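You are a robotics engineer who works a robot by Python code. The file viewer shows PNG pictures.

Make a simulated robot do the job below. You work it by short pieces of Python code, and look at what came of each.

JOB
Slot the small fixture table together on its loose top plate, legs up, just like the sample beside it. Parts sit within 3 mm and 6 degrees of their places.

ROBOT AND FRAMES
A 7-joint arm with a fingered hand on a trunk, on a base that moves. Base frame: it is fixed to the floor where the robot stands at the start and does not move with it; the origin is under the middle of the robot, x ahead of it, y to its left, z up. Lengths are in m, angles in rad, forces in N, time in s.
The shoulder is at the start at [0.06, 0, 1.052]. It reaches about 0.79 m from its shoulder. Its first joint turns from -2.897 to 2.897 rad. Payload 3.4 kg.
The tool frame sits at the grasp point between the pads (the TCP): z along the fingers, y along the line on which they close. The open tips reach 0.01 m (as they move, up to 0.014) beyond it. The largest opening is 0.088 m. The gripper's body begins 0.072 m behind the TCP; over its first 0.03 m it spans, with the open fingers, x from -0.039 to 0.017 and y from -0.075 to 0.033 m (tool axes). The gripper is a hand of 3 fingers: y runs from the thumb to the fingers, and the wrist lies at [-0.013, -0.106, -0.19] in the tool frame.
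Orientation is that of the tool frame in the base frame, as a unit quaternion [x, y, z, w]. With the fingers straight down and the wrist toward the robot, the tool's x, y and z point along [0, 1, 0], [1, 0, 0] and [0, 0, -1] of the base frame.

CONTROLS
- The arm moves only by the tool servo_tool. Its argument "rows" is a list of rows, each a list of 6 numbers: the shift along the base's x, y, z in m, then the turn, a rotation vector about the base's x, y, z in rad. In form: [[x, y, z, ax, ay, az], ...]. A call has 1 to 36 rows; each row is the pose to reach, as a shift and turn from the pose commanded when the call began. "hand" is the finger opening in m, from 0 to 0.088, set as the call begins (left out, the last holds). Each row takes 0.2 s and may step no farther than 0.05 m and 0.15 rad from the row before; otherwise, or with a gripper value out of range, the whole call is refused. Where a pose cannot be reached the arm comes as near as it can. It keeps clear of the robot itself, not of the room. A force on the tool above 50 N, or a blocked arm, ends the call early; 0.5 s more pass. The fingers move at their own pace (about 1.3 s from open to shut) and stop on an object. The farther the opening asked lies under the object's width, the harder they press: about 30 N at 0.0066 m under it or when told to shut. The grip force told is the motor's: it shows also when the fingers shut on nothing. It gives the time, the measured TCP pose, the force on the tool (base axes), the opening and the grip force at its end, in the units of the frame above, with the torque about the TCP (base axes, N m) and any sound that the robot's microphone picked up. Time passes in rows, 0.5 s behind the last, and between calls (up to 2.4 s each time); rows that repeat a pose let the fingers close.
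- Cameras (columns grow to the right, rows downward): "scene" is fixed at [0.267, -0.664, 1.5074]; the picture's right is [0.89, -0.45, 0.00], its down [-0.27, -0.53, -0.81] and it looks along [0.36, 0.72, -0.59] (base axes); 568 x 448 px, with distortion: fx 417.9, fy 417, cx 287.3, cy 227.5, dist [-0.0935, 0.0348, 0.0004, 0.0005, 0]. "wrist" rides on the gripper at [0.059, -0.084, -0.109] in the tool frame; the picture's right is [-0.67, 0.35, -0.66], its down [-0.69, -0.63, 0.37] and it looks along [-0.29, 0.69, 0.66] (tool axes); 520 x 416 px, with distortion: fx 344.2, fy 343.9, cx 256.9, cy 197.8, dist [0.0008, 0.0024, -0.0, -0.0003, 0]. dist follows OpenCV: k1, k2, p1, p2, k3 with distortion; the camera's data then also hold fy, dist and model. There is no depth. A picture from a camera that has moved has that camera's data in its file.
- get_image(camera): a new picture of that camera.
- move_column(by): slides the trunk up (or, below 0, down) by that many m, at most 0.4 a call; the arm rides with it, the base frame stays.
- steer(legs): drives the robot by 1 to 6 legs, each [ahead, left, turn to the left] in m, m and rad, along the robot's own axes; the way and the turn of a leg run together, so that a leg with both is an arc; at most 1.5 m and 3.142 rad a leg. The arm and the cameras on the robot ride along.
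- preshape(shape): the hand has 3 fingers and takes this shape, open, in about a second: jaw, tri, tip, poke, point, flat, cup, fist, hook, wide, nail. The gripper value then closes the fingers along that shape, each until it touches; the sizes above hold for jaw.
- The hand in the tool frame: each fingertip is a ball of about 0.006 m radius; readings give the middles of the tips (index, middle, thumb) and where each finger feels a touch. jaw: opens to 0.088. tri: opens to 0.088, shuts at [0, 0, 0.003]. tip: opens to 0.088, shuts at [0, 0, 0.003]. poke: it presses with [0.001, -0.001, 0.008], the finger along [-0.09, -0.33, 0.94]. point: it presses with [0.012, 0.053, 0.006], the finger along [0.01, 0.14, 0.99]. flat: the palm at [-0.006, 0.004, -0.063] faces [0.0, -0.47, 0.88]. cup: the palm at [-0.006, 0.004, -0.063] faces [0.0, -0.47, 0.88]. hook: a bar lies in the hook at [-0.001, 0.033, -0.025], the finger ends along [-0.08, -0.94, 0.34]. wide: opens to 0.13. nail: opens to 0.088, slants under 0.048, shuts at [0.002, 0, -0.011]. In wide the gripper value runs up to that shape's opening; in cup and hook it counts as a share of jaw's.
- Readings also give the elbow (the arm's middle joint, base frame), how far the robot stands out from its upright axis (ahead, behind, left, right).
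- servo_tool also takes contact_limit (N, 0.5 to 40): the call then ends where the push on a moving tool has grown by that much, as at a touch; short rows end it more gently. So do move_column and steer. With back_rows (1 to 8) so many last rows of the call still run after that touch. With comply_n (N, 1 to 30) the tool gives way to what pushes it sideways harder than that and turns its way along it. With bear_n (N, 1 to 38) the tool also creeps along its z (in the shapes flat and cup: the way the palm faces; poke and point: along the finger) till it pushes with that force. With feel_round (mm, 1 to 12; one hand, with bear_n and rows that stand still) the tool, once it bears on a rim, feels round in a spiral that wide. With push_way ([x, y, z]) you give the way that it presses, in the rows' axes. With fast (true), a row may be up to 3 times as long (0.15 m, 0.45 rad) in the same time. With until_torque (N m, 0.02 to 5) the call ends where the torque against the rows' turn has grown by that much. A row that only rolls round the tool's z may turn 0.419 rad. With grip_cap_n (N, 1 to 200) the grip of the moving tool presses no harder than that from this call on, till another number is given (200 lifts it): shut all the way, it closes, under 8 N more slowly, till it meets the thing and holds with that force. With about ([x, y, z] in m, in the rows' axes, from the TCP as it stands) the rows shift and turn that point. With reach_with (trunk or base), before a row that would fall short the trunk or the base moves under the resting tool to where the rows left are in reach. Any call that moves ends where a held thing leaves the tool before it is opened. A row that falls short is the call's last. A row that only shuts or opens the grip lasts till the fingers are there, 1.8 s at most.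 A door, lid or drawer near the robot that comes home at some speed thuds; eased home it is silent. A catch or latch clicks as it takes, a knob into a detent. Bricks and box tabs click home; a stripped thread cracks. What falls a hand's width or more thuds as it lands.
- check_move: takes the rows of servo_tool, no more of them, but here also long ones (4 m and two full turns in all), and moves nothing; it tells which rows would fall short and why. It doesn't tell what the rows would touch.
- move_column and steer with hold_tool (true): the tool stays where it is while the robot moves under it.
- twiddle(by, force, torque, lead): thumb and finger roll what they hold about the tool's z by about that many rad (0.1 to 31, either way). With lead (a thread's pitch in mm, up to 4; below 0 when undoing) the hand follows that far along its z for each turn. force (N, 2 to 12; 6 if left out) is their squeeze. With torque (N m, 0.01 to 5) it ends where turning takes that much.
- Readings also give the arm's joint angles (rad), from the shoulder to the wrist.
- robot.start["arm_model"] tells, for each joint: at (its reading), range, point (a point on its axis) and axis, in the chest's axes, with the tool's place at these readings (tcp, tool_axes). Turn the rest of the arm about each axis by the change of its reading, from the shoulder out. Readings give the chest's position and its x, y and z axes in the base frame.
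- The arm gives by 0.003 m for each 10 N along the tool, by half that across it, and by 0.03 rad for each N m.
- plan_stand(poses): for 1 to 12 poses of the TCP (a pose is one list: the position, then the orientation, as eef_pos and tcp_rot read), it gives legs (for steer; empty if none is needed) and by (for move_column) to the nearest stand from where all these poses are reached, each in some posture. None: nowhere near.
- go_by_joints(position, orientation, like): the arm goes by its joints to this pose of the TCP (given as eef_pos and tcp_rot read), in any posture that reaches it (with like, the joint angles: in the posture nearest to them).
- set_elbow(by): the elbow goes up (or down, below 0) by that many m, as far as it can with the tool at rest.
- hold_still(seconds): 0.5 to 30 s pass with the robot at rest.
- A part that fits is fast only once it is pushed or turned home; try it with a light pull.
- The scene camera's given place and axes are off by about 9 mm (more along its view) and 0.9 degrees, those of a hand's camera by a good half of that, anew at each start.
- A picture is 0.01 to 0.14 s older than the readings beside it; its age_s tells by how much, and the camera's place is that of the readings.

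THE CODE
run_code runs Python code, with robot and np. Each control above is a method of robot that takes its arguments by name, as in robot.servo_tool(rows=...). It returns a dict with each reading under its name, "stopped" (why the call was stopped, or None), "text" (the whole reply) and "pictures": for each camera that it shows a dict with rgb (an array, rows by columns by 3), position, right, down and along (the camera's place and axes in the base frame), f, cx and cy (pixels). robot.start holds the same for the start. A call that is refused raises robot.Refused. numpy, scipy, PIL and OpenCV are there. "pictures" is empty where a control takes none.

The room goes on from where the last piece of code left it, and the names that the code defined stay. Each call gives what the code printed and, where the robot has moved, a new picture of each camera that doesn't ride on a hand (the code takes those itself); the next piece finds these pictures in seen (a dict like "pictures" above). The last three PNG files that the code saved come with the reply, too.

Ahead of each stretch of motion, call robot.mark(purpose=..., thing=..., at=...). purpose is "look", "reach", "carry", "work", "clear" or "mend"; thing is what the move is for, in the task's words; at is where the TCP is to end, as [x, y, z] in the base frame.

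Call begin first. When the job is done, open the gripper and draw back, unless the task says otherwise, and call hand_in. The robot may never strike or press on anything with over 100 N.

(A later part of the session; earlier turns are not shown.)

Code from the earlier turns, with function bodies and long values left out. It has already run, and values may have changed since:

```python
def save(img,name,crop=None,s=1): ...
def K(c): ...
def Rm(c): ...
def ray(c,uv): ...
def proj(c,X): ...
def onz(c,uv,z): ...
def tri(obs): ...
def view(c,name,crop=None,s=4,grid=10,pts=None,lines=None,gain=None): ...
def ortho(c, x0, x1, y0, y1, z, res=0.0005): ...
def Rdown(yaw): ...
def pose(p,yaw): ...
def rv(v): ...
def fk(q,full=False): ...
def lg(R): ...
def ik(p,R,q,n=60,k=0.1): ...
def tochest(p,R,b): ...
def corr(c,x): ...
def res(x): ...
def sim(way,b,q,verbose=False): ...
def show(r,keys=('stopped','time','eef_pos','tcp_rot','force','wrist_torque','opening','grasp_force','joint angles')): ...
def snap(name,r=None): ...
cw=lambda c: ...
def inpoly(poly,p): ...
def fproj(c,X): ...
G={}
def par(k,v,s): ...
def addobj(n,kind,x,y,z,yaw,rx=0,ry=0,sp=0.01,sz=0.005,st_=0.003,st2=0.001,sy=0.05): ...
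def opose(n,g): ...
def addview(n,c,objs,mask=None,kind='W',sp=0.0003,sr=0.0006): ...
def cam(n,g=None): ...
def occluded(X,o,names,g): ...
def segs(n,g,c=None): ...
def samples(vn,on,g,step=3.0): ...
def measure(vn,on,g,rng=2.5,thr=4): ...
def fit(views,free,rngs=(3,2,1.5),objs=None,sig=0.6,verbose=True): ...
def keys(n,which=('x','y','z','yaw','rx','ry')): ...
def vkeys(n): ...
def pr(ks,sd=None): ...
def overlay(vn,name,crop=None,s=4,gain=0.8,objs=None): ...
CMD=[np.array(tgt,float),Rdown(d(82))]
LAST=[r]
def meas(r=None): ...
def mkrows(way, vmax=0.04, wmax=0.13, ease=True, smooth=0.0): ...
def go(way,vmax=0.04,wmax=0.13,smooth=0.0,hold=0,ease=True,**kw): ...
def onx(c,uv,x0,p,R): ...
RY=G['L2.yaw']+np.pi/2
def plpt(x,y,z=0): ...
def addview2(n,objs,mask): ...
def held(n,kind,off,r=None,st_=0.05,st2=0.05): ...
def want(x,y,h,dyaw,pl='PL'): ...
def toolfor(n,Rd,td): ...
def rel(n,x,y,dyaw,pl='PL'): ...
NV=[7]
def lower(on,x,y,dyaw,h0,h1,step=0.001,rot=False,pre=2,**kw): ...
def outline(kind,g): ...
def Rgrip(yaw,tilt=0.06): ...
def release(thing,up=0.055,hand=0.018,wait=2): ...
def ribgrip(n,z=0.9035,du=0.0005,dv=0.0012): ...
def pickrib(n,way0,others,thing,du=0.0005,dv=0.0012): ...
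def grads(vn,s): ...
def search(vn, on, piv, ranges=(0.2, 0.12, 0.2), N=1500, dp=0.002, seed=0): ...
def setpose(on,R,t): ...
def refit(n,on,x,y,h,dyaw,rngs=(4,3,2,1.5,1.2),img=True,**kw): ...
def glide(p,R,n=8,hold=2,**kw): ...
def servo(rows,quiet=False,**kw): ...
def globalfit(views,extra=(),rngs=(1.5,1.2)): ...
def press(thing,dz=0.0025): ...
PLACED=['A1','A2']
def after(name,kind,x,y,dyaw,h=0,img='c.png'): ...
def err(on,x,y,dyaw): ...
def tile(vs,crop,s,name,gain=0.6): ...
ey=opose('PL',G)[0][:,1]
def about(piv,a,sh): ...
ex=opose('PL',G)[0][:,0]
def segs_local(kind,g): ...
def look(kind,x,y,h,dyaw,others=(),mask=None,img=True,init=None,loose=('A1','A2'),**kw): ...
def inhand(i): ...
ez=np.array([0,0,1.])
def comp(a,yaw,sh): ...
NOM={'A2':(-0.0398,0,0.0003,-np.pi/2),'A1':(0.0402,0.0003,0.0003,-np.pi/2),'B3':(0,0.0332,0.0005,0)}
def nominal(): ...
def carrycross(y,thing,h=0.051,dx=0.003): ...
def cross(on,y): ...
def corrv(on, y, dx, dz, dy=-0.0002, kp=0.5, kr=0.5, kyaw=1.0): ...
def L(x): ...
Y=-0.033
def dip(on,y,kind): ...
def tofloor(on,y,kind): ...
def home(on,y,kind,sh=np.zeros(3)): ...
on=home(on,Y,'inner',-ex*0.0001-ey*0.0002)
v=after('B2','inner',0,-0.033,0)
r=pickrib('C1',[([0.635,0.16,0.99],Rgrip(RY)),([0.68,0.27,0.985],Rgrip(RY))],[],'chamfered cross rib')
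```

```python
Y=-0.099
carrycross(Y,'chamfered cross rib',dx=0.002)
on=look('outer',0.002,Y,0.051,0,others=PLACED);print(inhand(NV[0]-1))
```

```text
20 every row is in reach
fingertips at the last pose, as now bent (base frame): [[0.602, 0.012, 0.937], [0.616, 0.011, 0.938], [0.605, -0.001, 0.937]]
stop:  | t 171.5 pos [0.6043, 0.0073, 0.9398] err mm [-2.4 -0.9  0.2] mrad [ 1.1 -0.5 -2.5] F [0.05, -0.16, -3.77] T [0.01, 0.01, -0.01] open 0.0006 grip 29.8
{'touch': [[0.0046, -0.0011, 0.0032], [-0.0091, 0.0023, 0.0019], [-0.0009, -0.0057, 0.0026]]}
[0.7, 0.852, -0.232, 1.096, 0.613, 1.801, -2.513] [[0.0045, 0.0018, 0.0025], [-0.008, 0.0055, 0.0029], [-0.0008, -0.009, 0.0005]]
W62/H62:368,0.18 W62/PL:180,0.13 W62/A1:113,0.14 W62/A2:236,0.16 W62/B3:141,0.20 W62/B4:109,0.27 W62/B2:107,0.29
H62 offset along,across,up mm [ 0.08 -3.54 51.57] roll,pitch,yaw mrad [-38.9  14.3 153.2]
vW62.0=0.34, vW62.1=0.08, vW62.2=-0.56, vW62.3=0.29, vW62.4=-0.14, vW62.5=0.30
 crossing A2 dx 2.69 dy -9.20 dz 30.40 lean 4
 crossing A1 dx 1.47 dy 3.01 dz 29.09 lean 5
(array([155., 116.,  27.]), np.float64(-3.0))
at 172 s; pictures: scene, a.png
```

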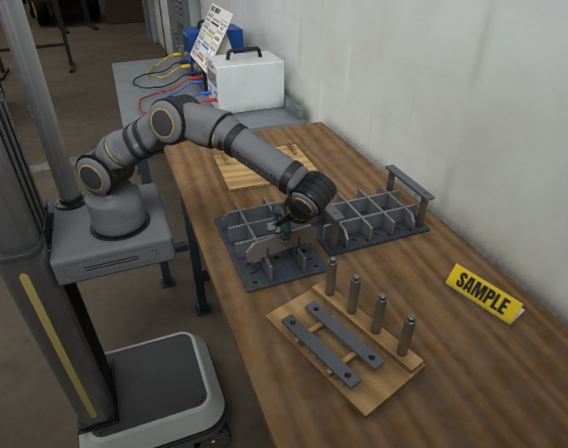

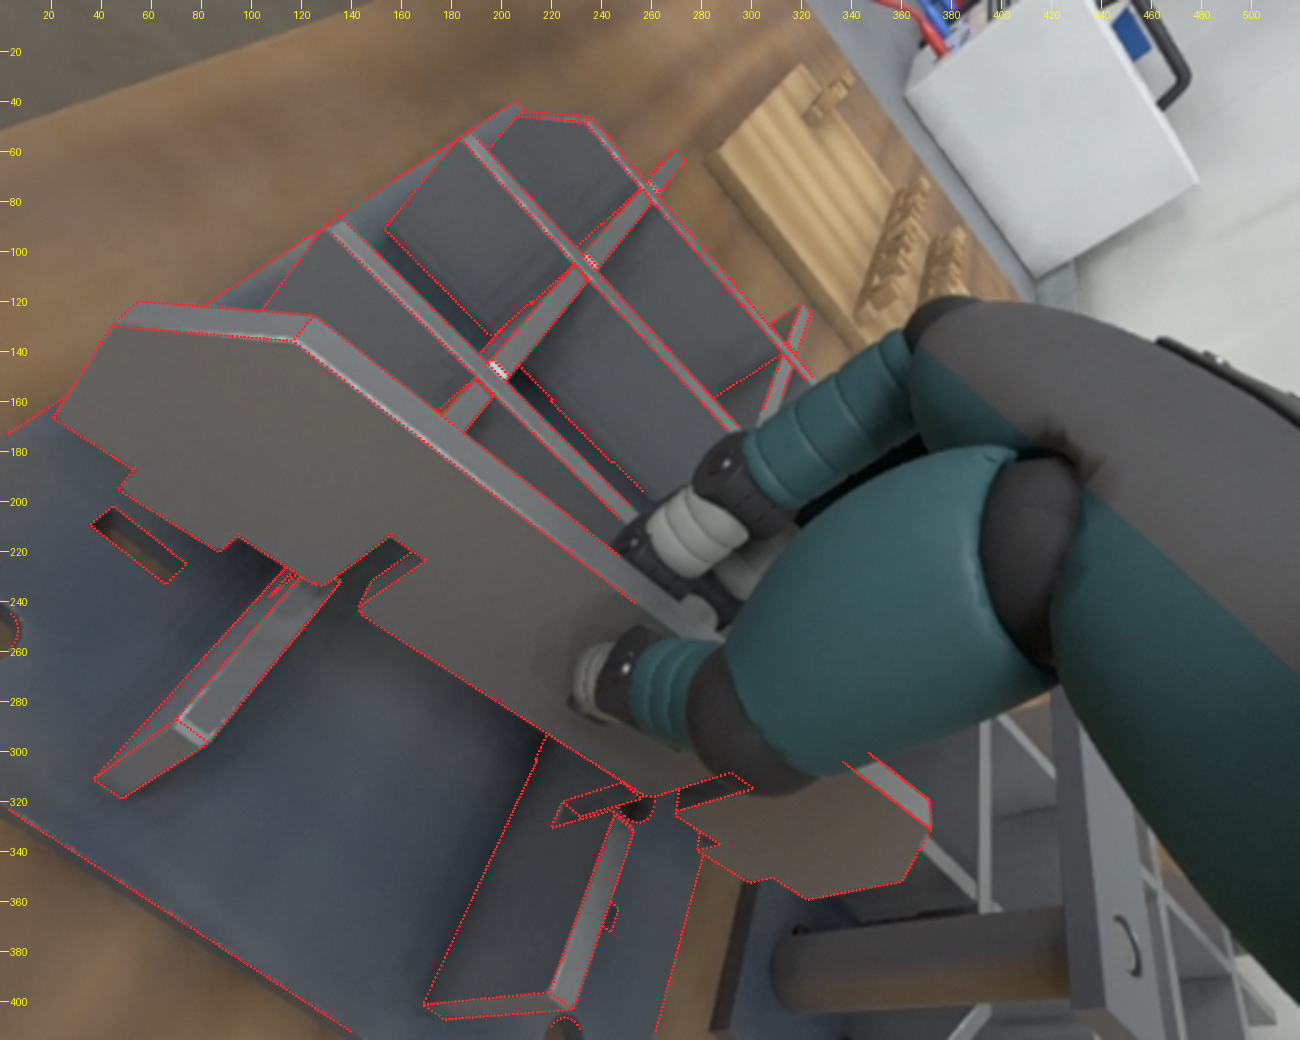

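```python
Rd,td=want(0.0025,Y+0.0002,0.0468,0.003);Rd=Rd@rv([0,0.004,0])
r=glide(*toolfor(on,Rd,td),n=9,hold=3);print(r['joint angles'])
on=look('outer',0.002,Y,0.046,0,others=PLACED,ranges=(0.06,0.05,0.2));print(inhand(NV[0]-1))
```

```text
stop:  | t 174.0 pos [0.607, 0.0108, 0.9347] err mm [-0.6  0.1 -0.3] mrad [ 1.2 -3.1  0.5] F [0.5, 0.37, -3.39] T [0.02, -0.01, 0.01] open 0.0002 grip 30.0
{'touch': [[0.0047, -0.0002, 0.0028], [-0.0087, -0.0015, 0.0014], [0.0014, -0.005, 0.0026]]}
[0.726, 0.817, -0.229, 1.189, 0.695, 1.731, -2.449]
W63/H63:359,0.18 W63/PL:225,0.09 W63/A1:150,0.12 W63/A2:257,0.14 W63/B3:165,0.20 W63/B4:125,0.18 W63/B2:79,0.10
H63 offset along,across,up mm [ 0.67  2.2  46.96] roll,pitch,yaw mrad [  34.8  -30.6 -203.8]
vW63.0=0.25, vW63.1=0.15, vW63.2=-0.54, vW63.3=0.08, vW63.4=0.32, vW63.5=1.53
 crossing A2 dx 3.68 dy 9.36 dz 24.05 lean 5
 crossing A1 dx 1.59 dy -6.96 dz 26.24 lean 7
(array([-55.,  81., -25.]), np.float64(-146.0))
at 174 s; pictures: scene, a.png
```

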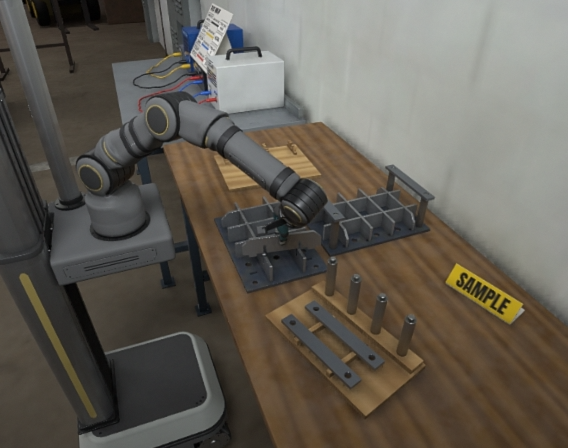

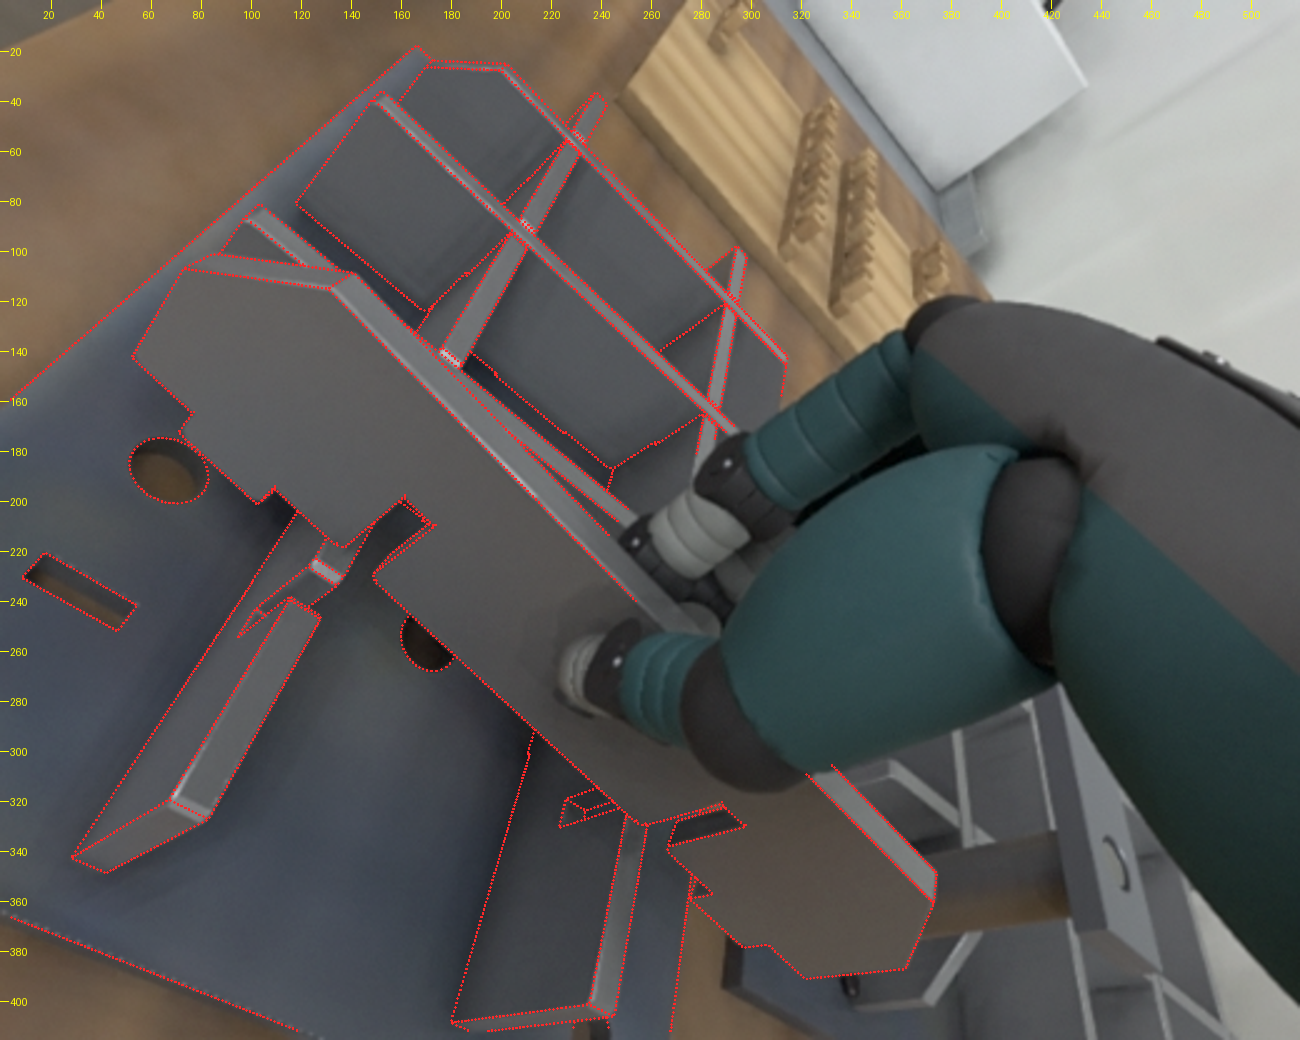

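```python
def settle(on,kind,x,y,h,n=5,dyaw=0):
    for i in range(n):
        R0=opose(on,G)[0];r=robot.hold_still(seconds=0.5);LAST[0]=r
        on=look(kind,x,y,h,dyaw,others=PLACED,ranges=(0.06,0.05,0.25),init=on,img=False);print(r['time'],r['fingertips'],inhand(NV[0]-1))
        if abs(lg(opose(on,G)[0]@R0.T)[2])<0.005:break
    return on
on=settle(on,'outer',0.002,Y,0.047)
```

```text
W64/H64:375,0.18 W64/PL:221,0.09 W64/A1:147,0.13 W64/A2:256,0.15 W64/B3:152,0.22 W64/B4:125,0.18 W64/B2:48,0.09
H64 offset along,across,up mm [-4.000e-02  2.310e+00  4.696e+01] roll,pitch,yaw mrad [  37.8  -24.2 -299.3]
vW64.0=0.19, vW64.1=0.13, vW64.2=-0.49, vW64.3=0.17, vW64.4=0.34, vW64.5=1.50
 crossing A2 dx 3.89 dy 13.12 dz 24.41 lean 5
 crossing A1 dx -0.08 dy -10.60 dz 25.87 lean 7
174.5 [[0.0052, 0.0028, 0.0033], [-0.0108, 0.0015, 0.0013], [0.0026, -0.0094, 0.002]] (array([-150.,   77.,  -28.]), np.float64(-146.0))
W65/H65:363,0.19 W65/PL:223,0.09 W65/A1:142,0.12 W65/A2:258,0.14 W65/B3:155,0.21 W65/B4:129,0.20 W65/B2:44,0.11
H65 offset along,across,up mm [-1.000e-02  2.480e+00  4.684e+01] roll,pitch,yaw mrad [  33.7  -12.9 -263.2]
vW65.0=0.24, vW65.1=0.13, vW65.2=-0.55, vW65.3=0.09, vW65.4=0.39, vW65.5=1.52
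 crossing A2 dx 3.52 dy 11.97 dz 24.69 lean 4
 crossing A1 dx 0.37 dy -8.96 dz 25.37 lean 7
175.0 [[0.0052, 0.0028, 0.0033], [-0.0115, 0.0018, 0.0027], [0.0026, -0.0094, 0.002]] (array([-115.,   83.,  -14.]), np.float64(-146.0))
W66/H66:365,0.20 W66/PL:222,0.09 W66/A1:143,0.12 W66/A2:250,0.13 W66/B3:151,0.21 W66/B4:127,0.20 W66/B2:40,0.08
H66 offset along,across,up mm [-0.23  2.54 46.79] roll,pitch,yaw mrad [  33.5   -4.3 -261.8]
vW66.0=0.21, vW66.1=0.11, vW66.2=-0.54, vW66.3=0.09, vW66.4=0.37, vW66.5=1.54
 crossing A2 dx 3.28 dy 11.92 dz 24.97 lean 5
 crossing A1 dx 0.18 dy -8.88 dz 24.98 lean 7
175.5 [[0.0052, 0.0028, 0.0033], [-0.0115, 0.0018, 0.0027], [0.0026, -0.0094, 0.002]] (array([-113.,   84.,   -5.]), np.float64(-146.0))
at 176 s; pictures: scene
```

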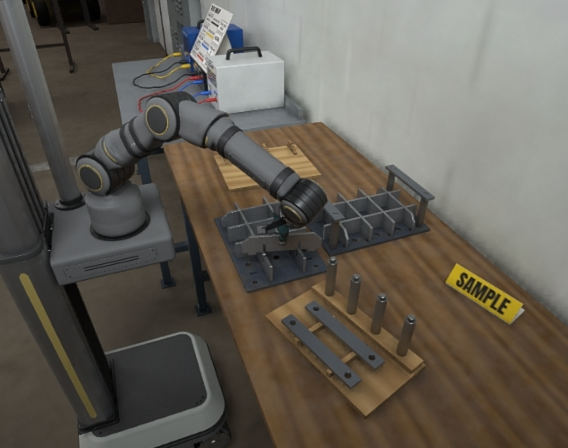

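```python
Rd,td=want(0.0022,Y+0.0001,0.0466,0.003)
r=glide(*toolfor(on,Rd,td),n=12,hold=3);print(r['joint angles'],r['fingertips'])
on=look('outer',0.002,Y,0.046,0,others=PLACED,ranges=(0.06,0.05,0.25));print(inhand(NV[0]-1))
```

```text
stop:  | t 178.9 pos [0.6086, 0.0094, 0.9341] err mm [ 0.9 -0.  -0.7] mrad [-0.8  3.1 -7. ] F [-0.08, -0.04, -2.81] T [0.03, 0.0, -0.02] open 0.0 grip 29.6
{'touch': [[0.0035, -0.0016, 0.0024], [-0.0114, 0.0039, 0.0028], [-0.0025, -0.006, 0.0017]]}
[0.695, 0.89, -0.206, 1.04, 0.56, 1.841, -2.576] [[0.0048, 0.0007, 0.0033], [-0.0096, 0.0061, 0.0036], [-0.005, -0.0077, 0.0018]]
W67/H67:77,0.36 W67/PL:146,0.09 W67/A1:92,0.10 W67/A2:185,0.13 W67/B3:137,0.24 W67/B4:96,0.27 W67/B2:22,0.12
H67 offset along,across,up mm [ 2.62  5.32 47.52] roll,pitch,yaw mrad [ -30.5  -61.  -122.7]
vW67.0=-0.19, vW67.1=0.17, vW67.2=0.17, vW67.3=0.09, vW67.4=0.23, vW67.5=1.13
 crossing A2 dx 5.25 dy 10.52 dz 23.13 lean 2
 crossing A1 dx 4.05 dy 0.89 dz 28.21 lean 2
(array([-231.,  105.,  -81.]), np.float64(109.0))
at 179 s; pictures: scene, a.png
```

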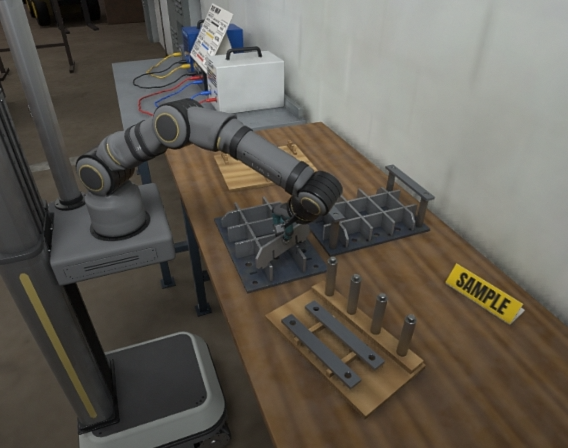

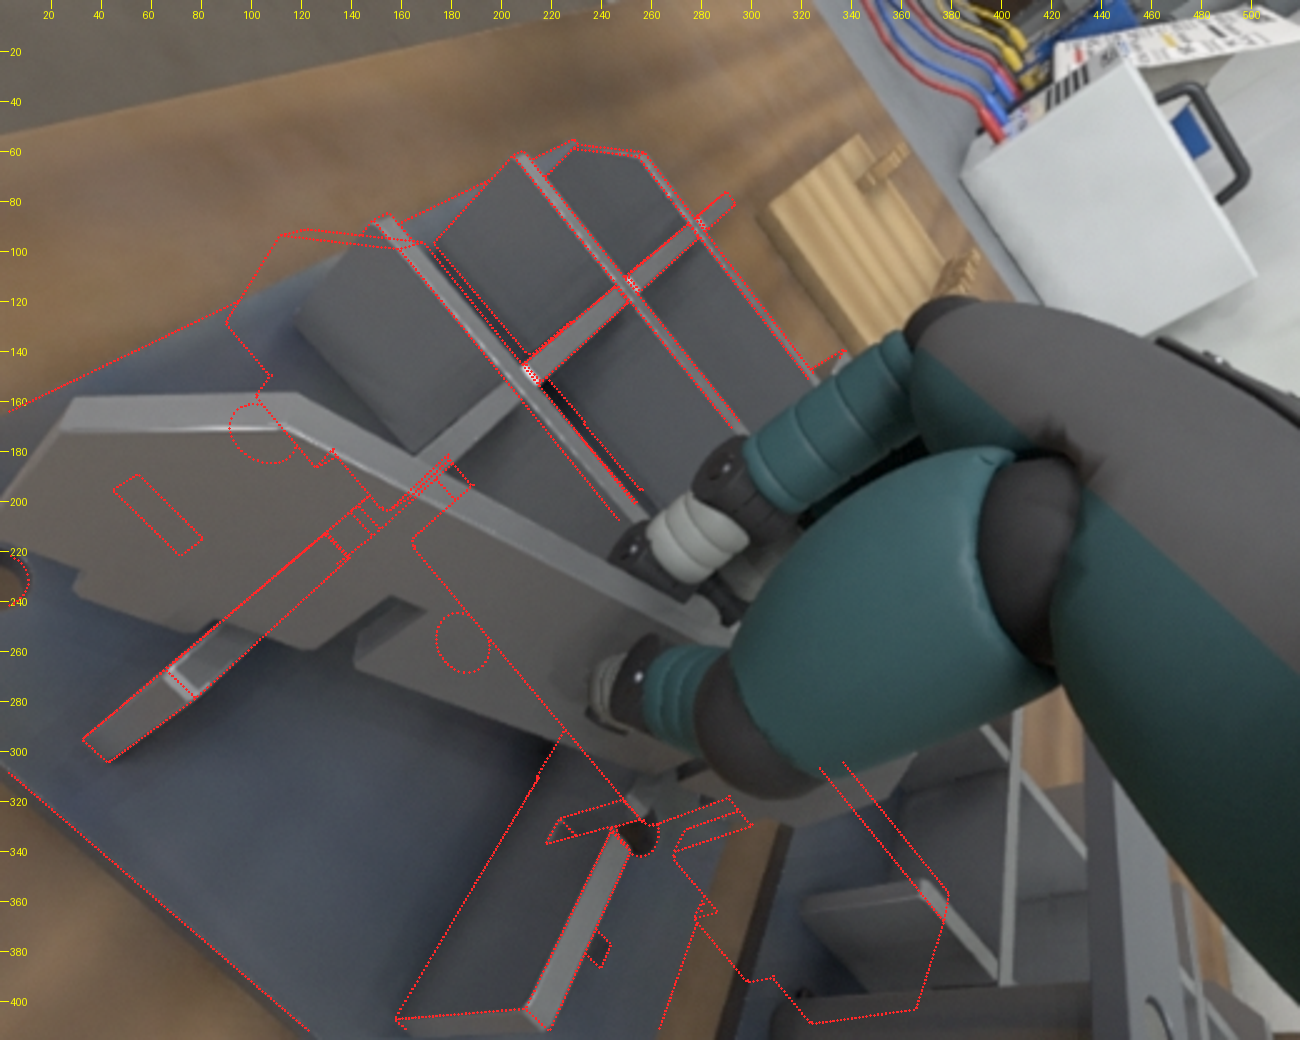

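```python
robot.mark(purpose='mend',thing='chamfered cross rib',at=list(map(float,plpt(0,Y,0.030))))
r=servo([[0]*6]*3,grip_cap_n=14);print(r['fingertips'])
def look2(kind,x,y,h,dyaw=0,yr=0.3,**kw):
    # start from the turn that the fingertips tell
    f=np.array(LAST[0]['fingertips']);a=np.arctan2(f[1,1]-f[0,1]-0.0005,f[0,0]-f[1,0])
    Rt=CMD[1]@rv([0,0,-a]);yaw=np.arctan2(-Rt[1,0],-Rt[0,0])
    addobj('tmp',kind,*want(x,y,h,dyaw)[1],yaw)
    on=look(kind,x,y,h,dyaw,others=PLACED,init='tmp',ranges=(0.1,0.08,yr),**kw);print('tips say',round(a,3),inhand(NV[0]-1));return on
on=look2('outer',0.002,Y,0.046,yr=0.15)
```

```text
stop:  | t 180.1 pos [0.6086, 0.0094, 0.9341] err mm [ 0.9 -0.  -0.7] mrad [-0.8  3.1 -7. ] F [-0.19, -0.13, -3.51] T [0.01, 0.03, 0.04] open 0.0015 grip 14.1
{'touch': [[0.0007, 0.0013, 0.0033], [-0.0061, 0.0001, 0.0006], [0.0001, -0.0057, 0.0016]]}
[[0.002, 0.0036, 0.0029], [-0.0083, 0.0029, 0.0022], [0.0008, -0.0086, 0.0021]]
W68/H68:366,0.16 W68/PL:187,0.11 W68/A1:87,0.10 W68/A2:288,0.13 W68/B3:137,0.23 W68/B4:96,0.26 W68/B2:80,0.19
H68 offset along,across,up mm [ 2.    0.58 46.04] roll,pitch,yaw mrad [  14.6   -6.9 -126.9]
vW68.0=-0.20, vW68.1=0.18, vW68.2=0.25, vW68.3=0.10, vW68.4=0.32, vW68.5=1.18
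 crossing A2 dx 4.58 dy 5.01 dz 23.92 lean 3
 crossing A1 dx 3.53 dy -5.08 dz 24.48 lean 3
tips say -0.116 (array([-234.,   64.,  -25.]), np.float64(109.0))
at 180 s; pictures: scene, a.png
```

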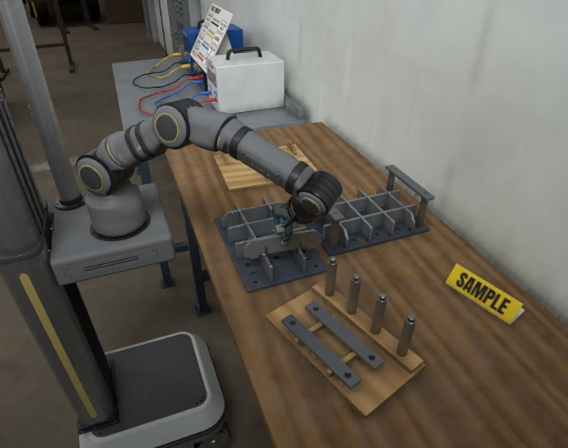

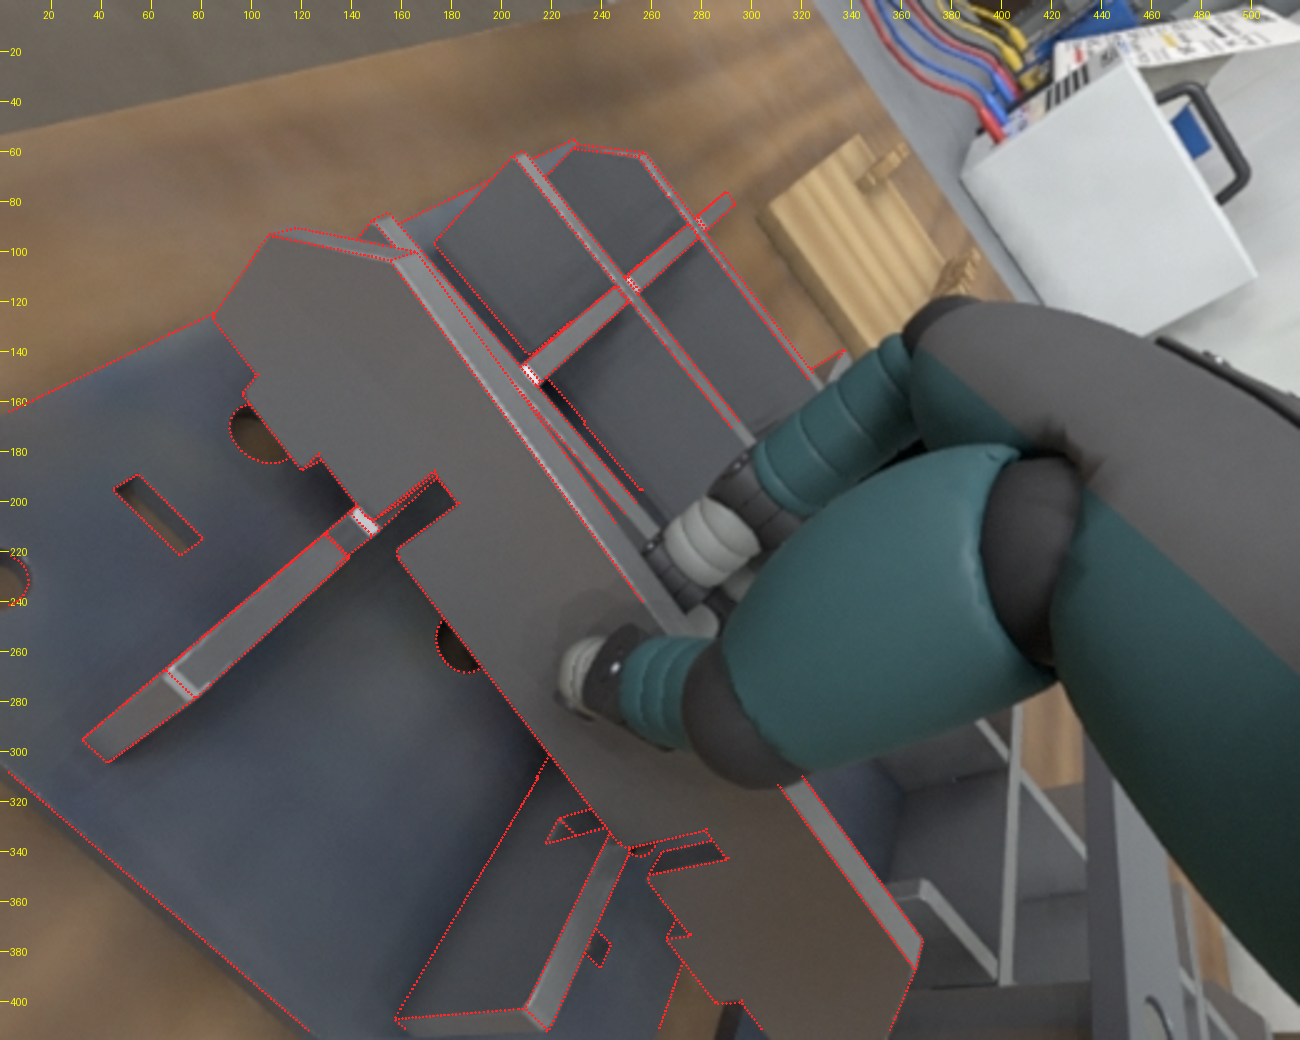

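```python
for i in range(5):
    R0=opose(on,G)[0];r=robot.hold_still(seconds=0.5);LAST[0]=r
    print(r['time'],r['fingertips'],r['touch'],r['opening'],r['grasp_force'],r['mean force'])
    on=look2('outer',0.002,Y,0.046,yr=0.25,img=True)
    if abs(lg(opose(on,G)[0]@R0.T)[2])<0.004:break
```

```text
180.6 [[0.0088, 0.0013, 0.0036], [-0.0078, 0.0044, 0.0023], [0.0001, -0.0097, 0.0021]] [[0.0079, -0.002, 0.0019], [-0.0089, 0.0014, 0.0023], [0.0008, -0.007, 0.0031]] 0.0017 14.3 [0.19, 0.21, -3.59]
W69/H69:355,0.15 W69/PL:152,0.11 W69/A1:104,0.12 W69/A2:270,0.14 W69/B3:135,0.26 W69/B4:94,0.28 W69/B2:104,0.28
H69 offset along,across,up mm [-1.19 -0.31 45.63] roll,pitch,yaw mrad [ 18.8  47.9 266.7]
vW69.0=-0.24, vW69.1=0.16, vW69.2=0.28, vW69.3=-0.00, vW69.4=0.23, vW69.5=1.11
 crossing A2 dx 2.56 dy -11.57 dz 25.53 lean 3
 crossing A1 dx -0.46 dy 9.53 dz 22.02 lean 18
tips say 0.155 (array([156.,  55.,  58.]), np.float64(109.0))
181.1 [[0.0053, 0.0035, 0.0023], [-0.0096, 0.0033, 0.0028], [-0.0002, -0.0096, 0.0019]] [[0.0045, -0.0003, 0.0029], [-0.0097, 0.0014, 0.0022], [-0.0005, -0.0052, 0.0027]] 0.0011 14.0 [-0.8, 0.15, -2.48]
W70/H70:351,0.15 W70/PL:164,0.12 W70/A1:101,0.13 W70/A2:277,0.16 W70/B3:134,0.26 W70/B4:93,0.28 W70/B2:104,0.27
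H70 offset along,across,up mm [ 0.3   1.26 45.85] roll,pitch,yaw mrad [ 52.1  37.7 211.8]
vW70.0=-0.16, vW70.1=0.11, vW70.2=0.10, vW70.3=0.10, vW70.4=0.29, vW70.5=1.13
 crossing A2 dx 3.51 dy -8.66 dz 25.23 lean 4
 crossing A1 dx 1.05 dy 8.20 dz 22.75 lean -4
tips say -0.047 (array([101.,  26.,  40.]), np.float64(109.0))
181.6 [[0.0053, 0.0035, 0.0023], [-0.0096, 0.0033, 0.0028], [-0.0002, -0.0096, 0.0019]] [[0.005, -0.0012, 0.0032], [-0.0098, 0.0007, 0.0021], [-0.0009, -0.0063, 0.0024]] 0.001 14.2 [-0.89, 0.51, -2.2]
W71/H71:357,0.15 W71/PL:165,0.12 W71/A1:102,0.15 W71/A2:273,0.19 W71/B3:133,0.25 W71/B4:93,0.28 W71/B2:103,0.24
H71 offset along,across,up mm [ 0.08  1.13 45.31] roll,pitch,yaw mrad [ 47.1  27.9 205.5]
vW71.0=-0.57, vW71.1=-0.21, vW71.2=-0.07, vW71.3=1.39, vW71.4=-0.78, vW71.5=-0.10
 crossing A2 dx 3.36 dy -8.40 dz 24.34 lean 6
 crossing A1 dx 1.06 dy 7.90 dz 22.59 lean 1
tips say -0.047 (array([95., 31., 32.]), np.float64(109.0))
182.2 [[0.0053, 0.0035, 0.0023], [-0.0096, 0.0033, 0.0028], [-0.0002, -0.0096, 0.0019]] [[0.0047, -0.0007, 0.0031], [-0.0103, 0.0006, 0.0018], [-0.0011, -0.0054, 0.0024]] 0.001 13.3 [-0.92, 0.51, -2.88]
W72/H72:358,0.15 W72/PL:169,0.12 W72/A1:104,0.12 W72/A2:272,0.19 W72/B3:134,0.25 W72/B4:94,0.29 W72/B2:104,0.25
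H72 offset along,across,up mm [ 0.08  1.12 45.33] roll,pitch,yaw mrad [ 46.8  28.1 205.2]
vW72.0=-0.56, vW72.1=-0.20, vW72.2=-0.06, vW72.3=1.35, vW72.4=-0.74, vW72.5=-0.06
 crossing A2 dx 3.36 dy -8.39 dz 24.37 lean 6
 crossing A1 dx 1.07 dy 7.89 dz 22.59 lean 1
tips say -0.047 (array([95., 32., 33.]), np.float64(109.0))
at 182 s; pictures: scene, a.png
```

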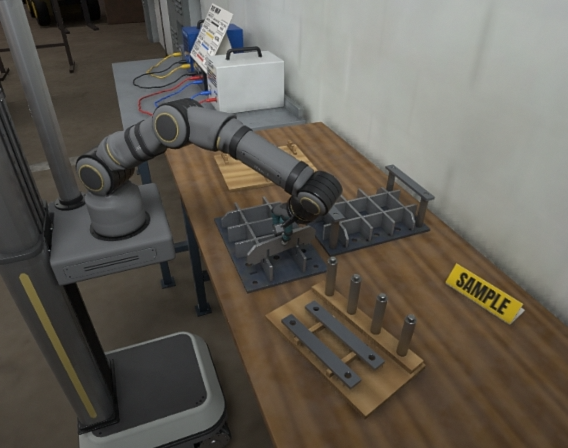

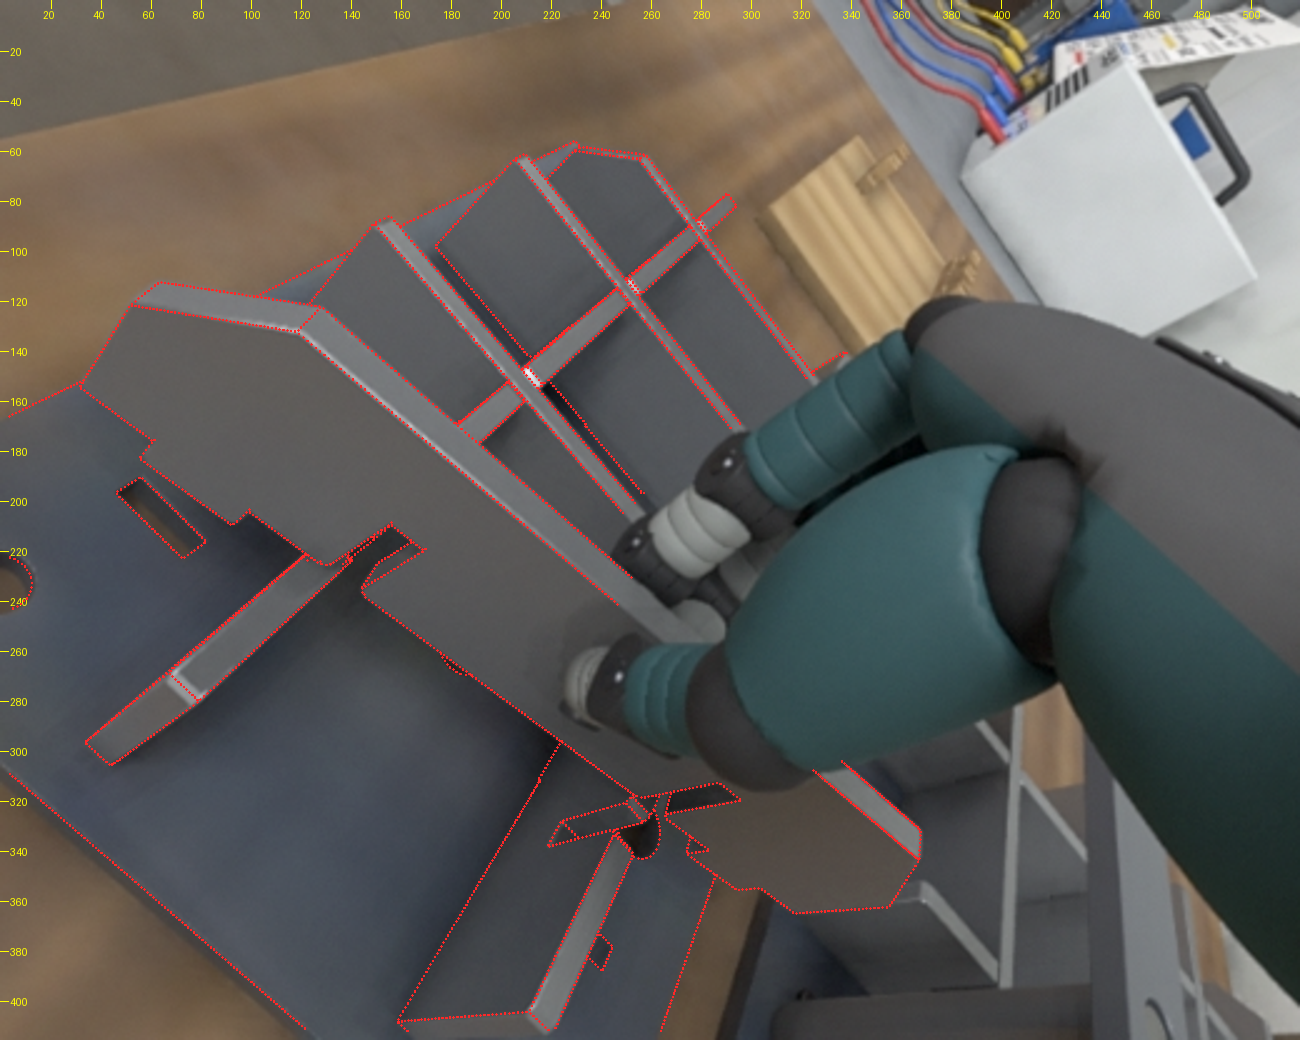

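```python
rows=[L(np.r_[ex*x/1000+ey*y/1000-ez*z/1000,0,0,0]) for x,y,z in((0.8,0,0),(1.6,0,0),(1.8,0.4,0.2),(1.8,1.3,0.3),(1.8,2.4,0.3),(1.8,3.4,0.3),(1.8,4.0,0.3),(1.8,4.0,0.3),(1.8,4.0,0.3))]
r=servo(rows);print(r['fingertips'])
on=look('outer',0.003,Y+0.004,0.045,0,others=PLACED,init=on,ranges=(0.08,0.05,0.2),dp=0.004);print(inhand(NV[0]-1))
```

```text
stop:  | t 184.0 pos [0.6102, 0.0121, 0.9351] err mm [ 0.4 -1.2  0.6] mrad [-0.8  3.1 -7. ] F [-0.03, 0.21, -3.85] T [-0.02, -0.03, 0.04] open 0.0015 grip 14.7
{'touch': [[0.0065, -0.001, 0.0033], [-0.0102, 0.0009, 0.0017], [0.0002, -0.0056, 0.0018]]}
[[0.006, 0.0029, 0.0032], [-0.0096, 0.0033, 0.0028], [0.0011, -0.0102, 0.0014]]
W73/H73:371,0.17 W73/PL:169,0.09 W73/A1:105,0.10 W73/A2:205,0.09 W73/B3:145,0.21 W73/B4:99,0.29 W73/B2:106,0.25
H73 offset along,across,up mm [ 1.52 -0.46 46.28] roll,pitch,yaw mrad [  1.2  33.3 174.7]
vW73.0=-0.06, vW73.1=0.03, vW73.2=-0.36, vW73.3=0.57, vW73.4=0.05, vW73.5=1.27
 crossing A2 dx 5.59 dy -3.85 dz 25.72 lean 2
 crossing A1 dx 3.84 dy 10.13 dz 23.13 lean 9
(array([65., 77., 41.]), np.float64(109.0))
at 184 s; pictures: scene, a.png
```

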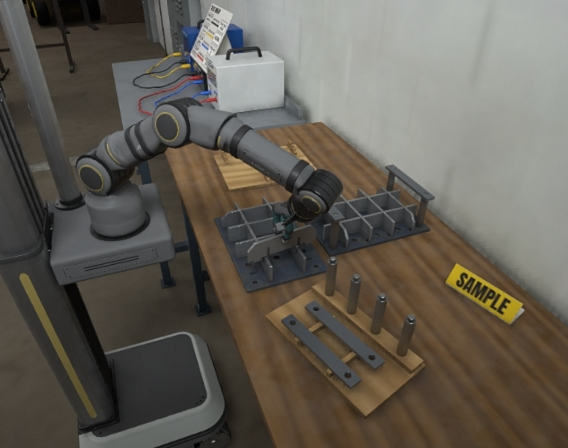

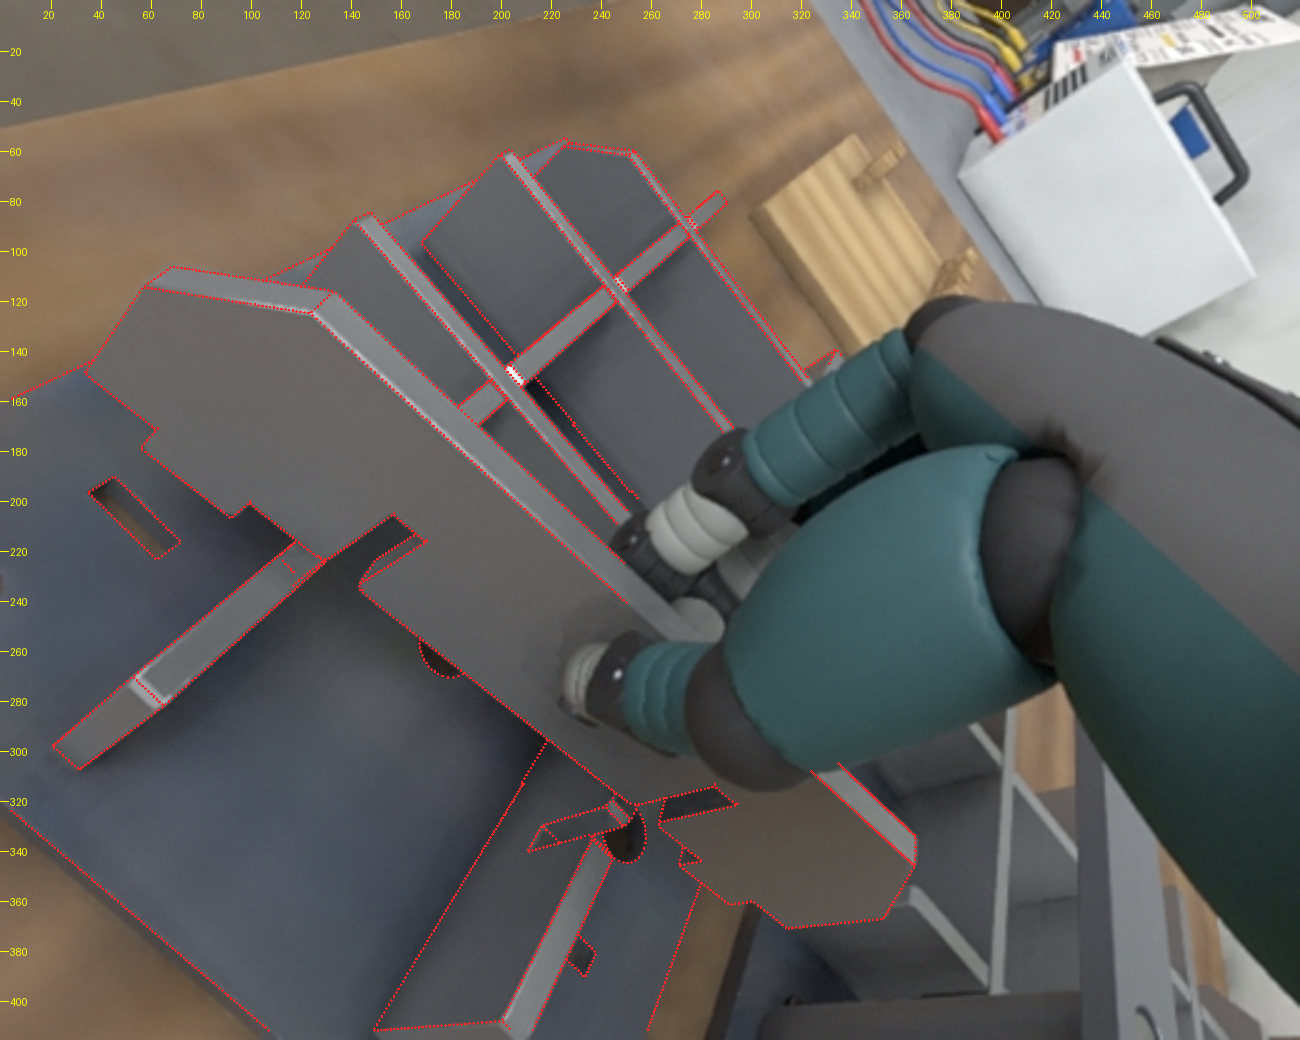

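```python
for i in range(2):
    R0=opose(on,G)[0];r=robot.hold_still(seconds=0.5);LAST[0]=r
    print(r['time'],r['fingertips'],r['opening'],r['grasp_force'],r['mean force'])
    on=look('outer',0.003,Y+0.003,0.046,0,others=PLACED,init=on,ranges=(0.06,0.05,0.25),img=False);print(inhand(NV[0]-1))
    if abs(lg(opose(on,G)[0]@R0.T)[2])<0.004:break
```

```text
184.5 [[0.006, 0.0029, 0.0032], [-0.0096, 0.0033, 0.0028], [0.0011, -0.0102, 0.0014]] 0.0015 14.1 [-0.01, 0.08, -3.17]
W74/H74:367,0.16 W74/PL:163,0.10 W74/A1:107,0.10 W74/A2:208,0.09 W74/B3:143,0.22 W74/B4:97,0.26 W74/B2:106,0.24
H74 offset along,across,up mm [ 1.49  0.43 46.33] roll,pitch,yaw mrad [  1.3  33.2 174.3]
vW74.0=-0.05, vW74.1=-0.03, vW74.2=-0.44, vW74.3=0.61, vW74.4=0.10, vW74.5=1.19
 crossing A2 dx 5.55 dy -3.93 dz 25.79 lean 1
 crossing A1 dx 3.77 dy 9.95 dz 23.17 lean 11
(array([65., 76., 41.]), np.float64(109.0))
at 185 s; pictures: scene
```

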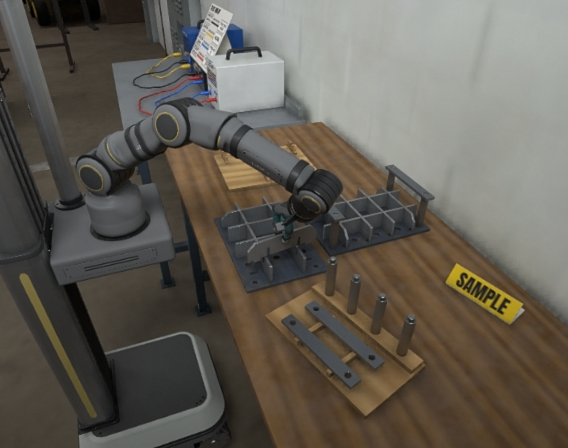

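```python
Rd,td=want(0.0030,Y+0.0001,0.0462,0.003);Rd=Rd@rv([0.003,0.010,0])
p,R=toolfor(on,Rd,td);v=np.r_[p-CMD[0],lg(R@CMD[1].T)];n=14
s=(1-np.cos(np.pi*np.arange(1,n+1)/n))/2;up=np.minimum(1,np.arange(1,n+1)/2)*np.minimum(1,(n-np.arange(1,n+1))/4)*0.0012
rows=[L(v*a+[0,0,b,0,0,0]) for a,b in zip(s,up)];r=servo(rows+[rows[-1]]*3);print(r['fingertips'])
on=look('outer',0.003,Y,0.046,0,others=PLACED,ranges=(0.06,0.05,0.25));print(inhand(NV[0]-1))
```

```text
stop:  | t 188.0 pos [0.6068, 0.0122, 0.9354] err mm [-1.   2.1  1. ] mrad [-2.7 -1.1 -1.1] F [-0.01, -0.14, -3.34] T [0.0, 0.0, -0.01] open 0.0015 grip 13.9
{'touch': [[0.0062, 0.0005, 0.0032], [-0.0102, 0.001, 0.0028], [-0.0002, -0.0058, 0.0018]]}
[[0.006, 0.0029, 0.0032], [-0.0096, 0.0033, 0.0028], [0.0011, -0.0102, 0.0014]]
W75/H75:369,0.17 W75/PL:195,0.12 W75/A1:139,0.10 W75/A2:260,0.16 W75/B3:149,0.19 W75/B4:113,0.24 W75/B2:114,0.23
H75 offset along,across,up mm [-3.000e-02  2.040e+00  4.615e+01] roll,pitch,yaw mrad [ 2.1 10.6  5.1]
vW75.0=-0.12, vW75.1=0.08, vW75.2=-0.49, vW75.3=1.31, vW75.4=-0.89, vW75.5=1.49
 crossing A2 dx 3.21 dy 1.57 dz 24.78 lean 6
 crossing A1 dx 2.88 dy 1.89 dz 23.93 lean 7
(array([64., 76., 43.]), np.float64(-57.0))
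at 188 s; pictures: scene, a.png
```

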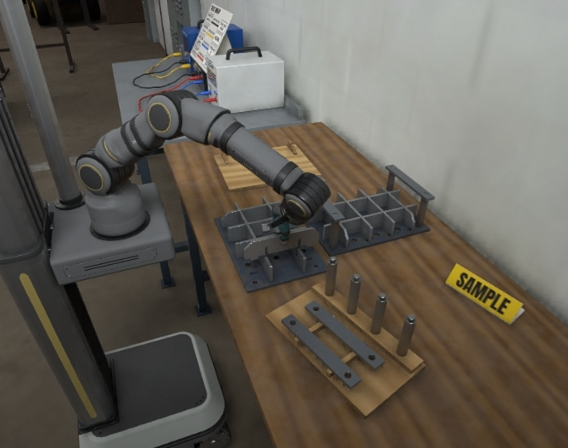

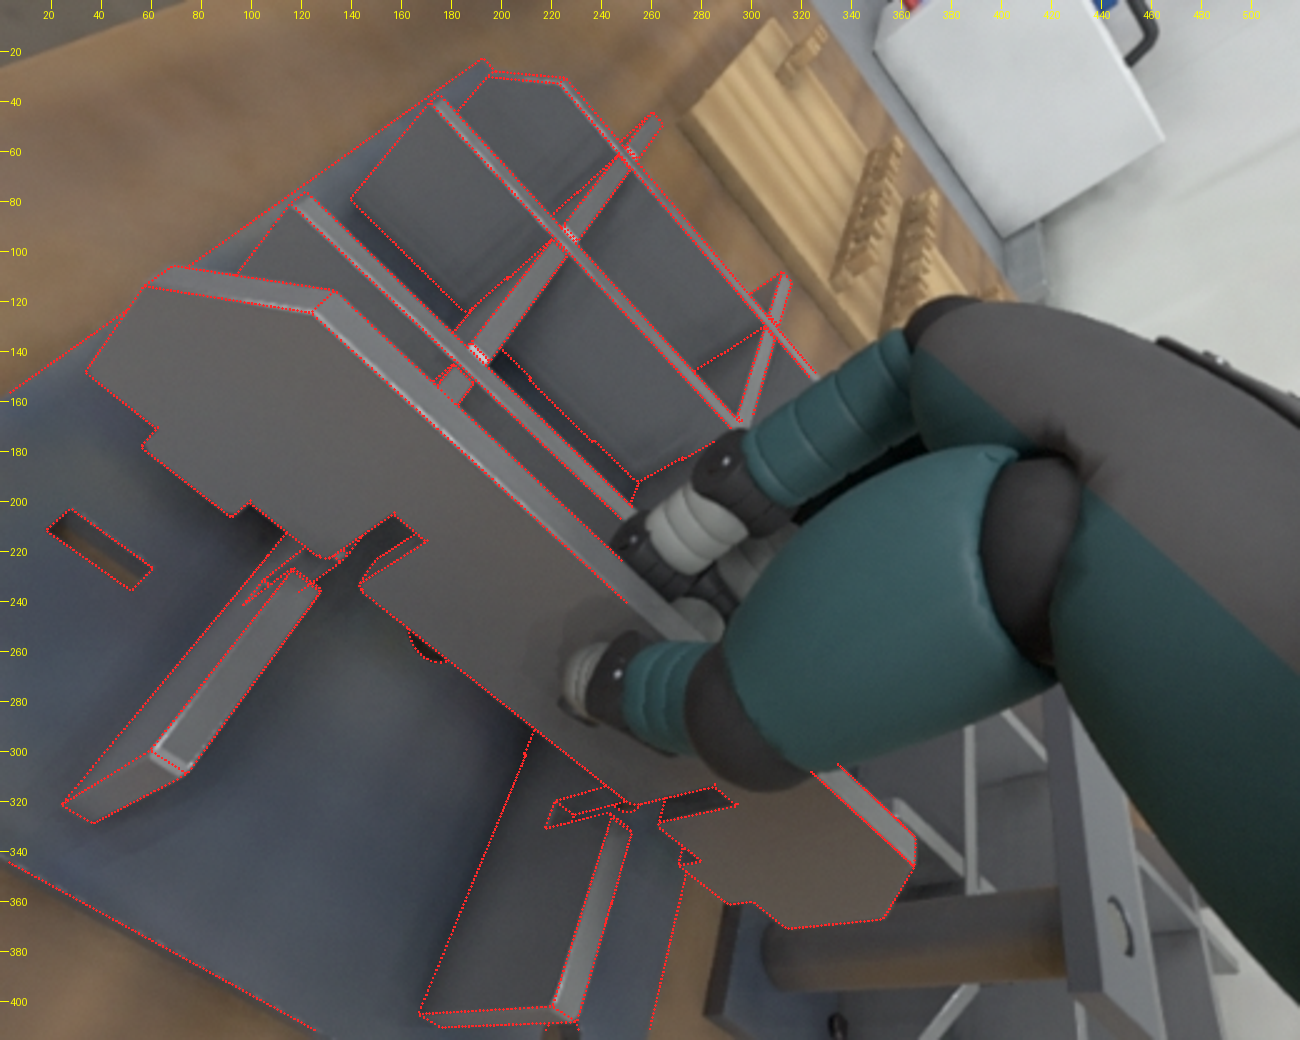

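```python
robot.mark(purpose='carry',thing='chamfered cross rib',at=list(map(float,plpt(0,Y,0.030))))
v=np.r_[-ey*0.0014-ez*0.0004,0,0,-0.003]
r=servo([L(v*f) for f in(0.25,0.65,1,1,1)])
on=look('outer',0.003,Y,0.046,0,others=PLACED,ranges=(0.04,0.04,0.15),img=False);print(inhand(NV[0]-1))
c=cross(on,Y)
if np.abs(c[:,1]+0.0002).max()<0.0007:
    v=corrv(on,Y,c[:,0].mean(),c[:,2].mean(),kp=0,kr=0)*0.6
    r=servo([L(v-[0,0,z/1000,0,0,0]) for z in(0.3,1,2,3,4,5,5,5)])
    on=look('outer',0.003,Y,0.041,0,others=PLACED,ranges=(0.06,0.08,0.1),dp=0.004);print(inhand(NV[0]-1))
```

```text
stop:  | t 189.1 pos [0.6071, 0.0075, 0.9347] err mm [-0.6 -1.2  0.7] mrad [-2.7 -1.1  1.9] F [0.19, 0.33, -3.62] T [-0.02, 0.02, 0.02] open 0.0015 grip 14.0
{'touch': [[0.0054, 0.0005, 0.0039], [-0.0101, 0.0013, 0.0018], [-0.0001, -0.0059, 0.0022]]}
W76/H76:371,0.17 W76/PL:194,0.10 W76/A1:129,0.11 W76/A2:255,0.15 W76/B3:151,0.21 W76/B4:110,0.22 W76/B2:112,0.24
H76 offset along,across,up mm [ 0.   -1.44 45.62] roll,pitch,yaw mrad [ 2.2 11.7  5.6]
vW76.0=-0.06, vW76.1=0.28, vW76.2=-0.49, vW76.3=0.04, vW76.4=-0.89, vW76.5=2.35
 crossing A2 dx 3.14 dy -2.03 dz 24.27 lean 4
 crossing A1 dx 2.82 dy -1.61 dz 23.36 lean 3
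(array([64., 76., 43.]), np.float64(-57.0))
at 189 s; pictures: scene
```

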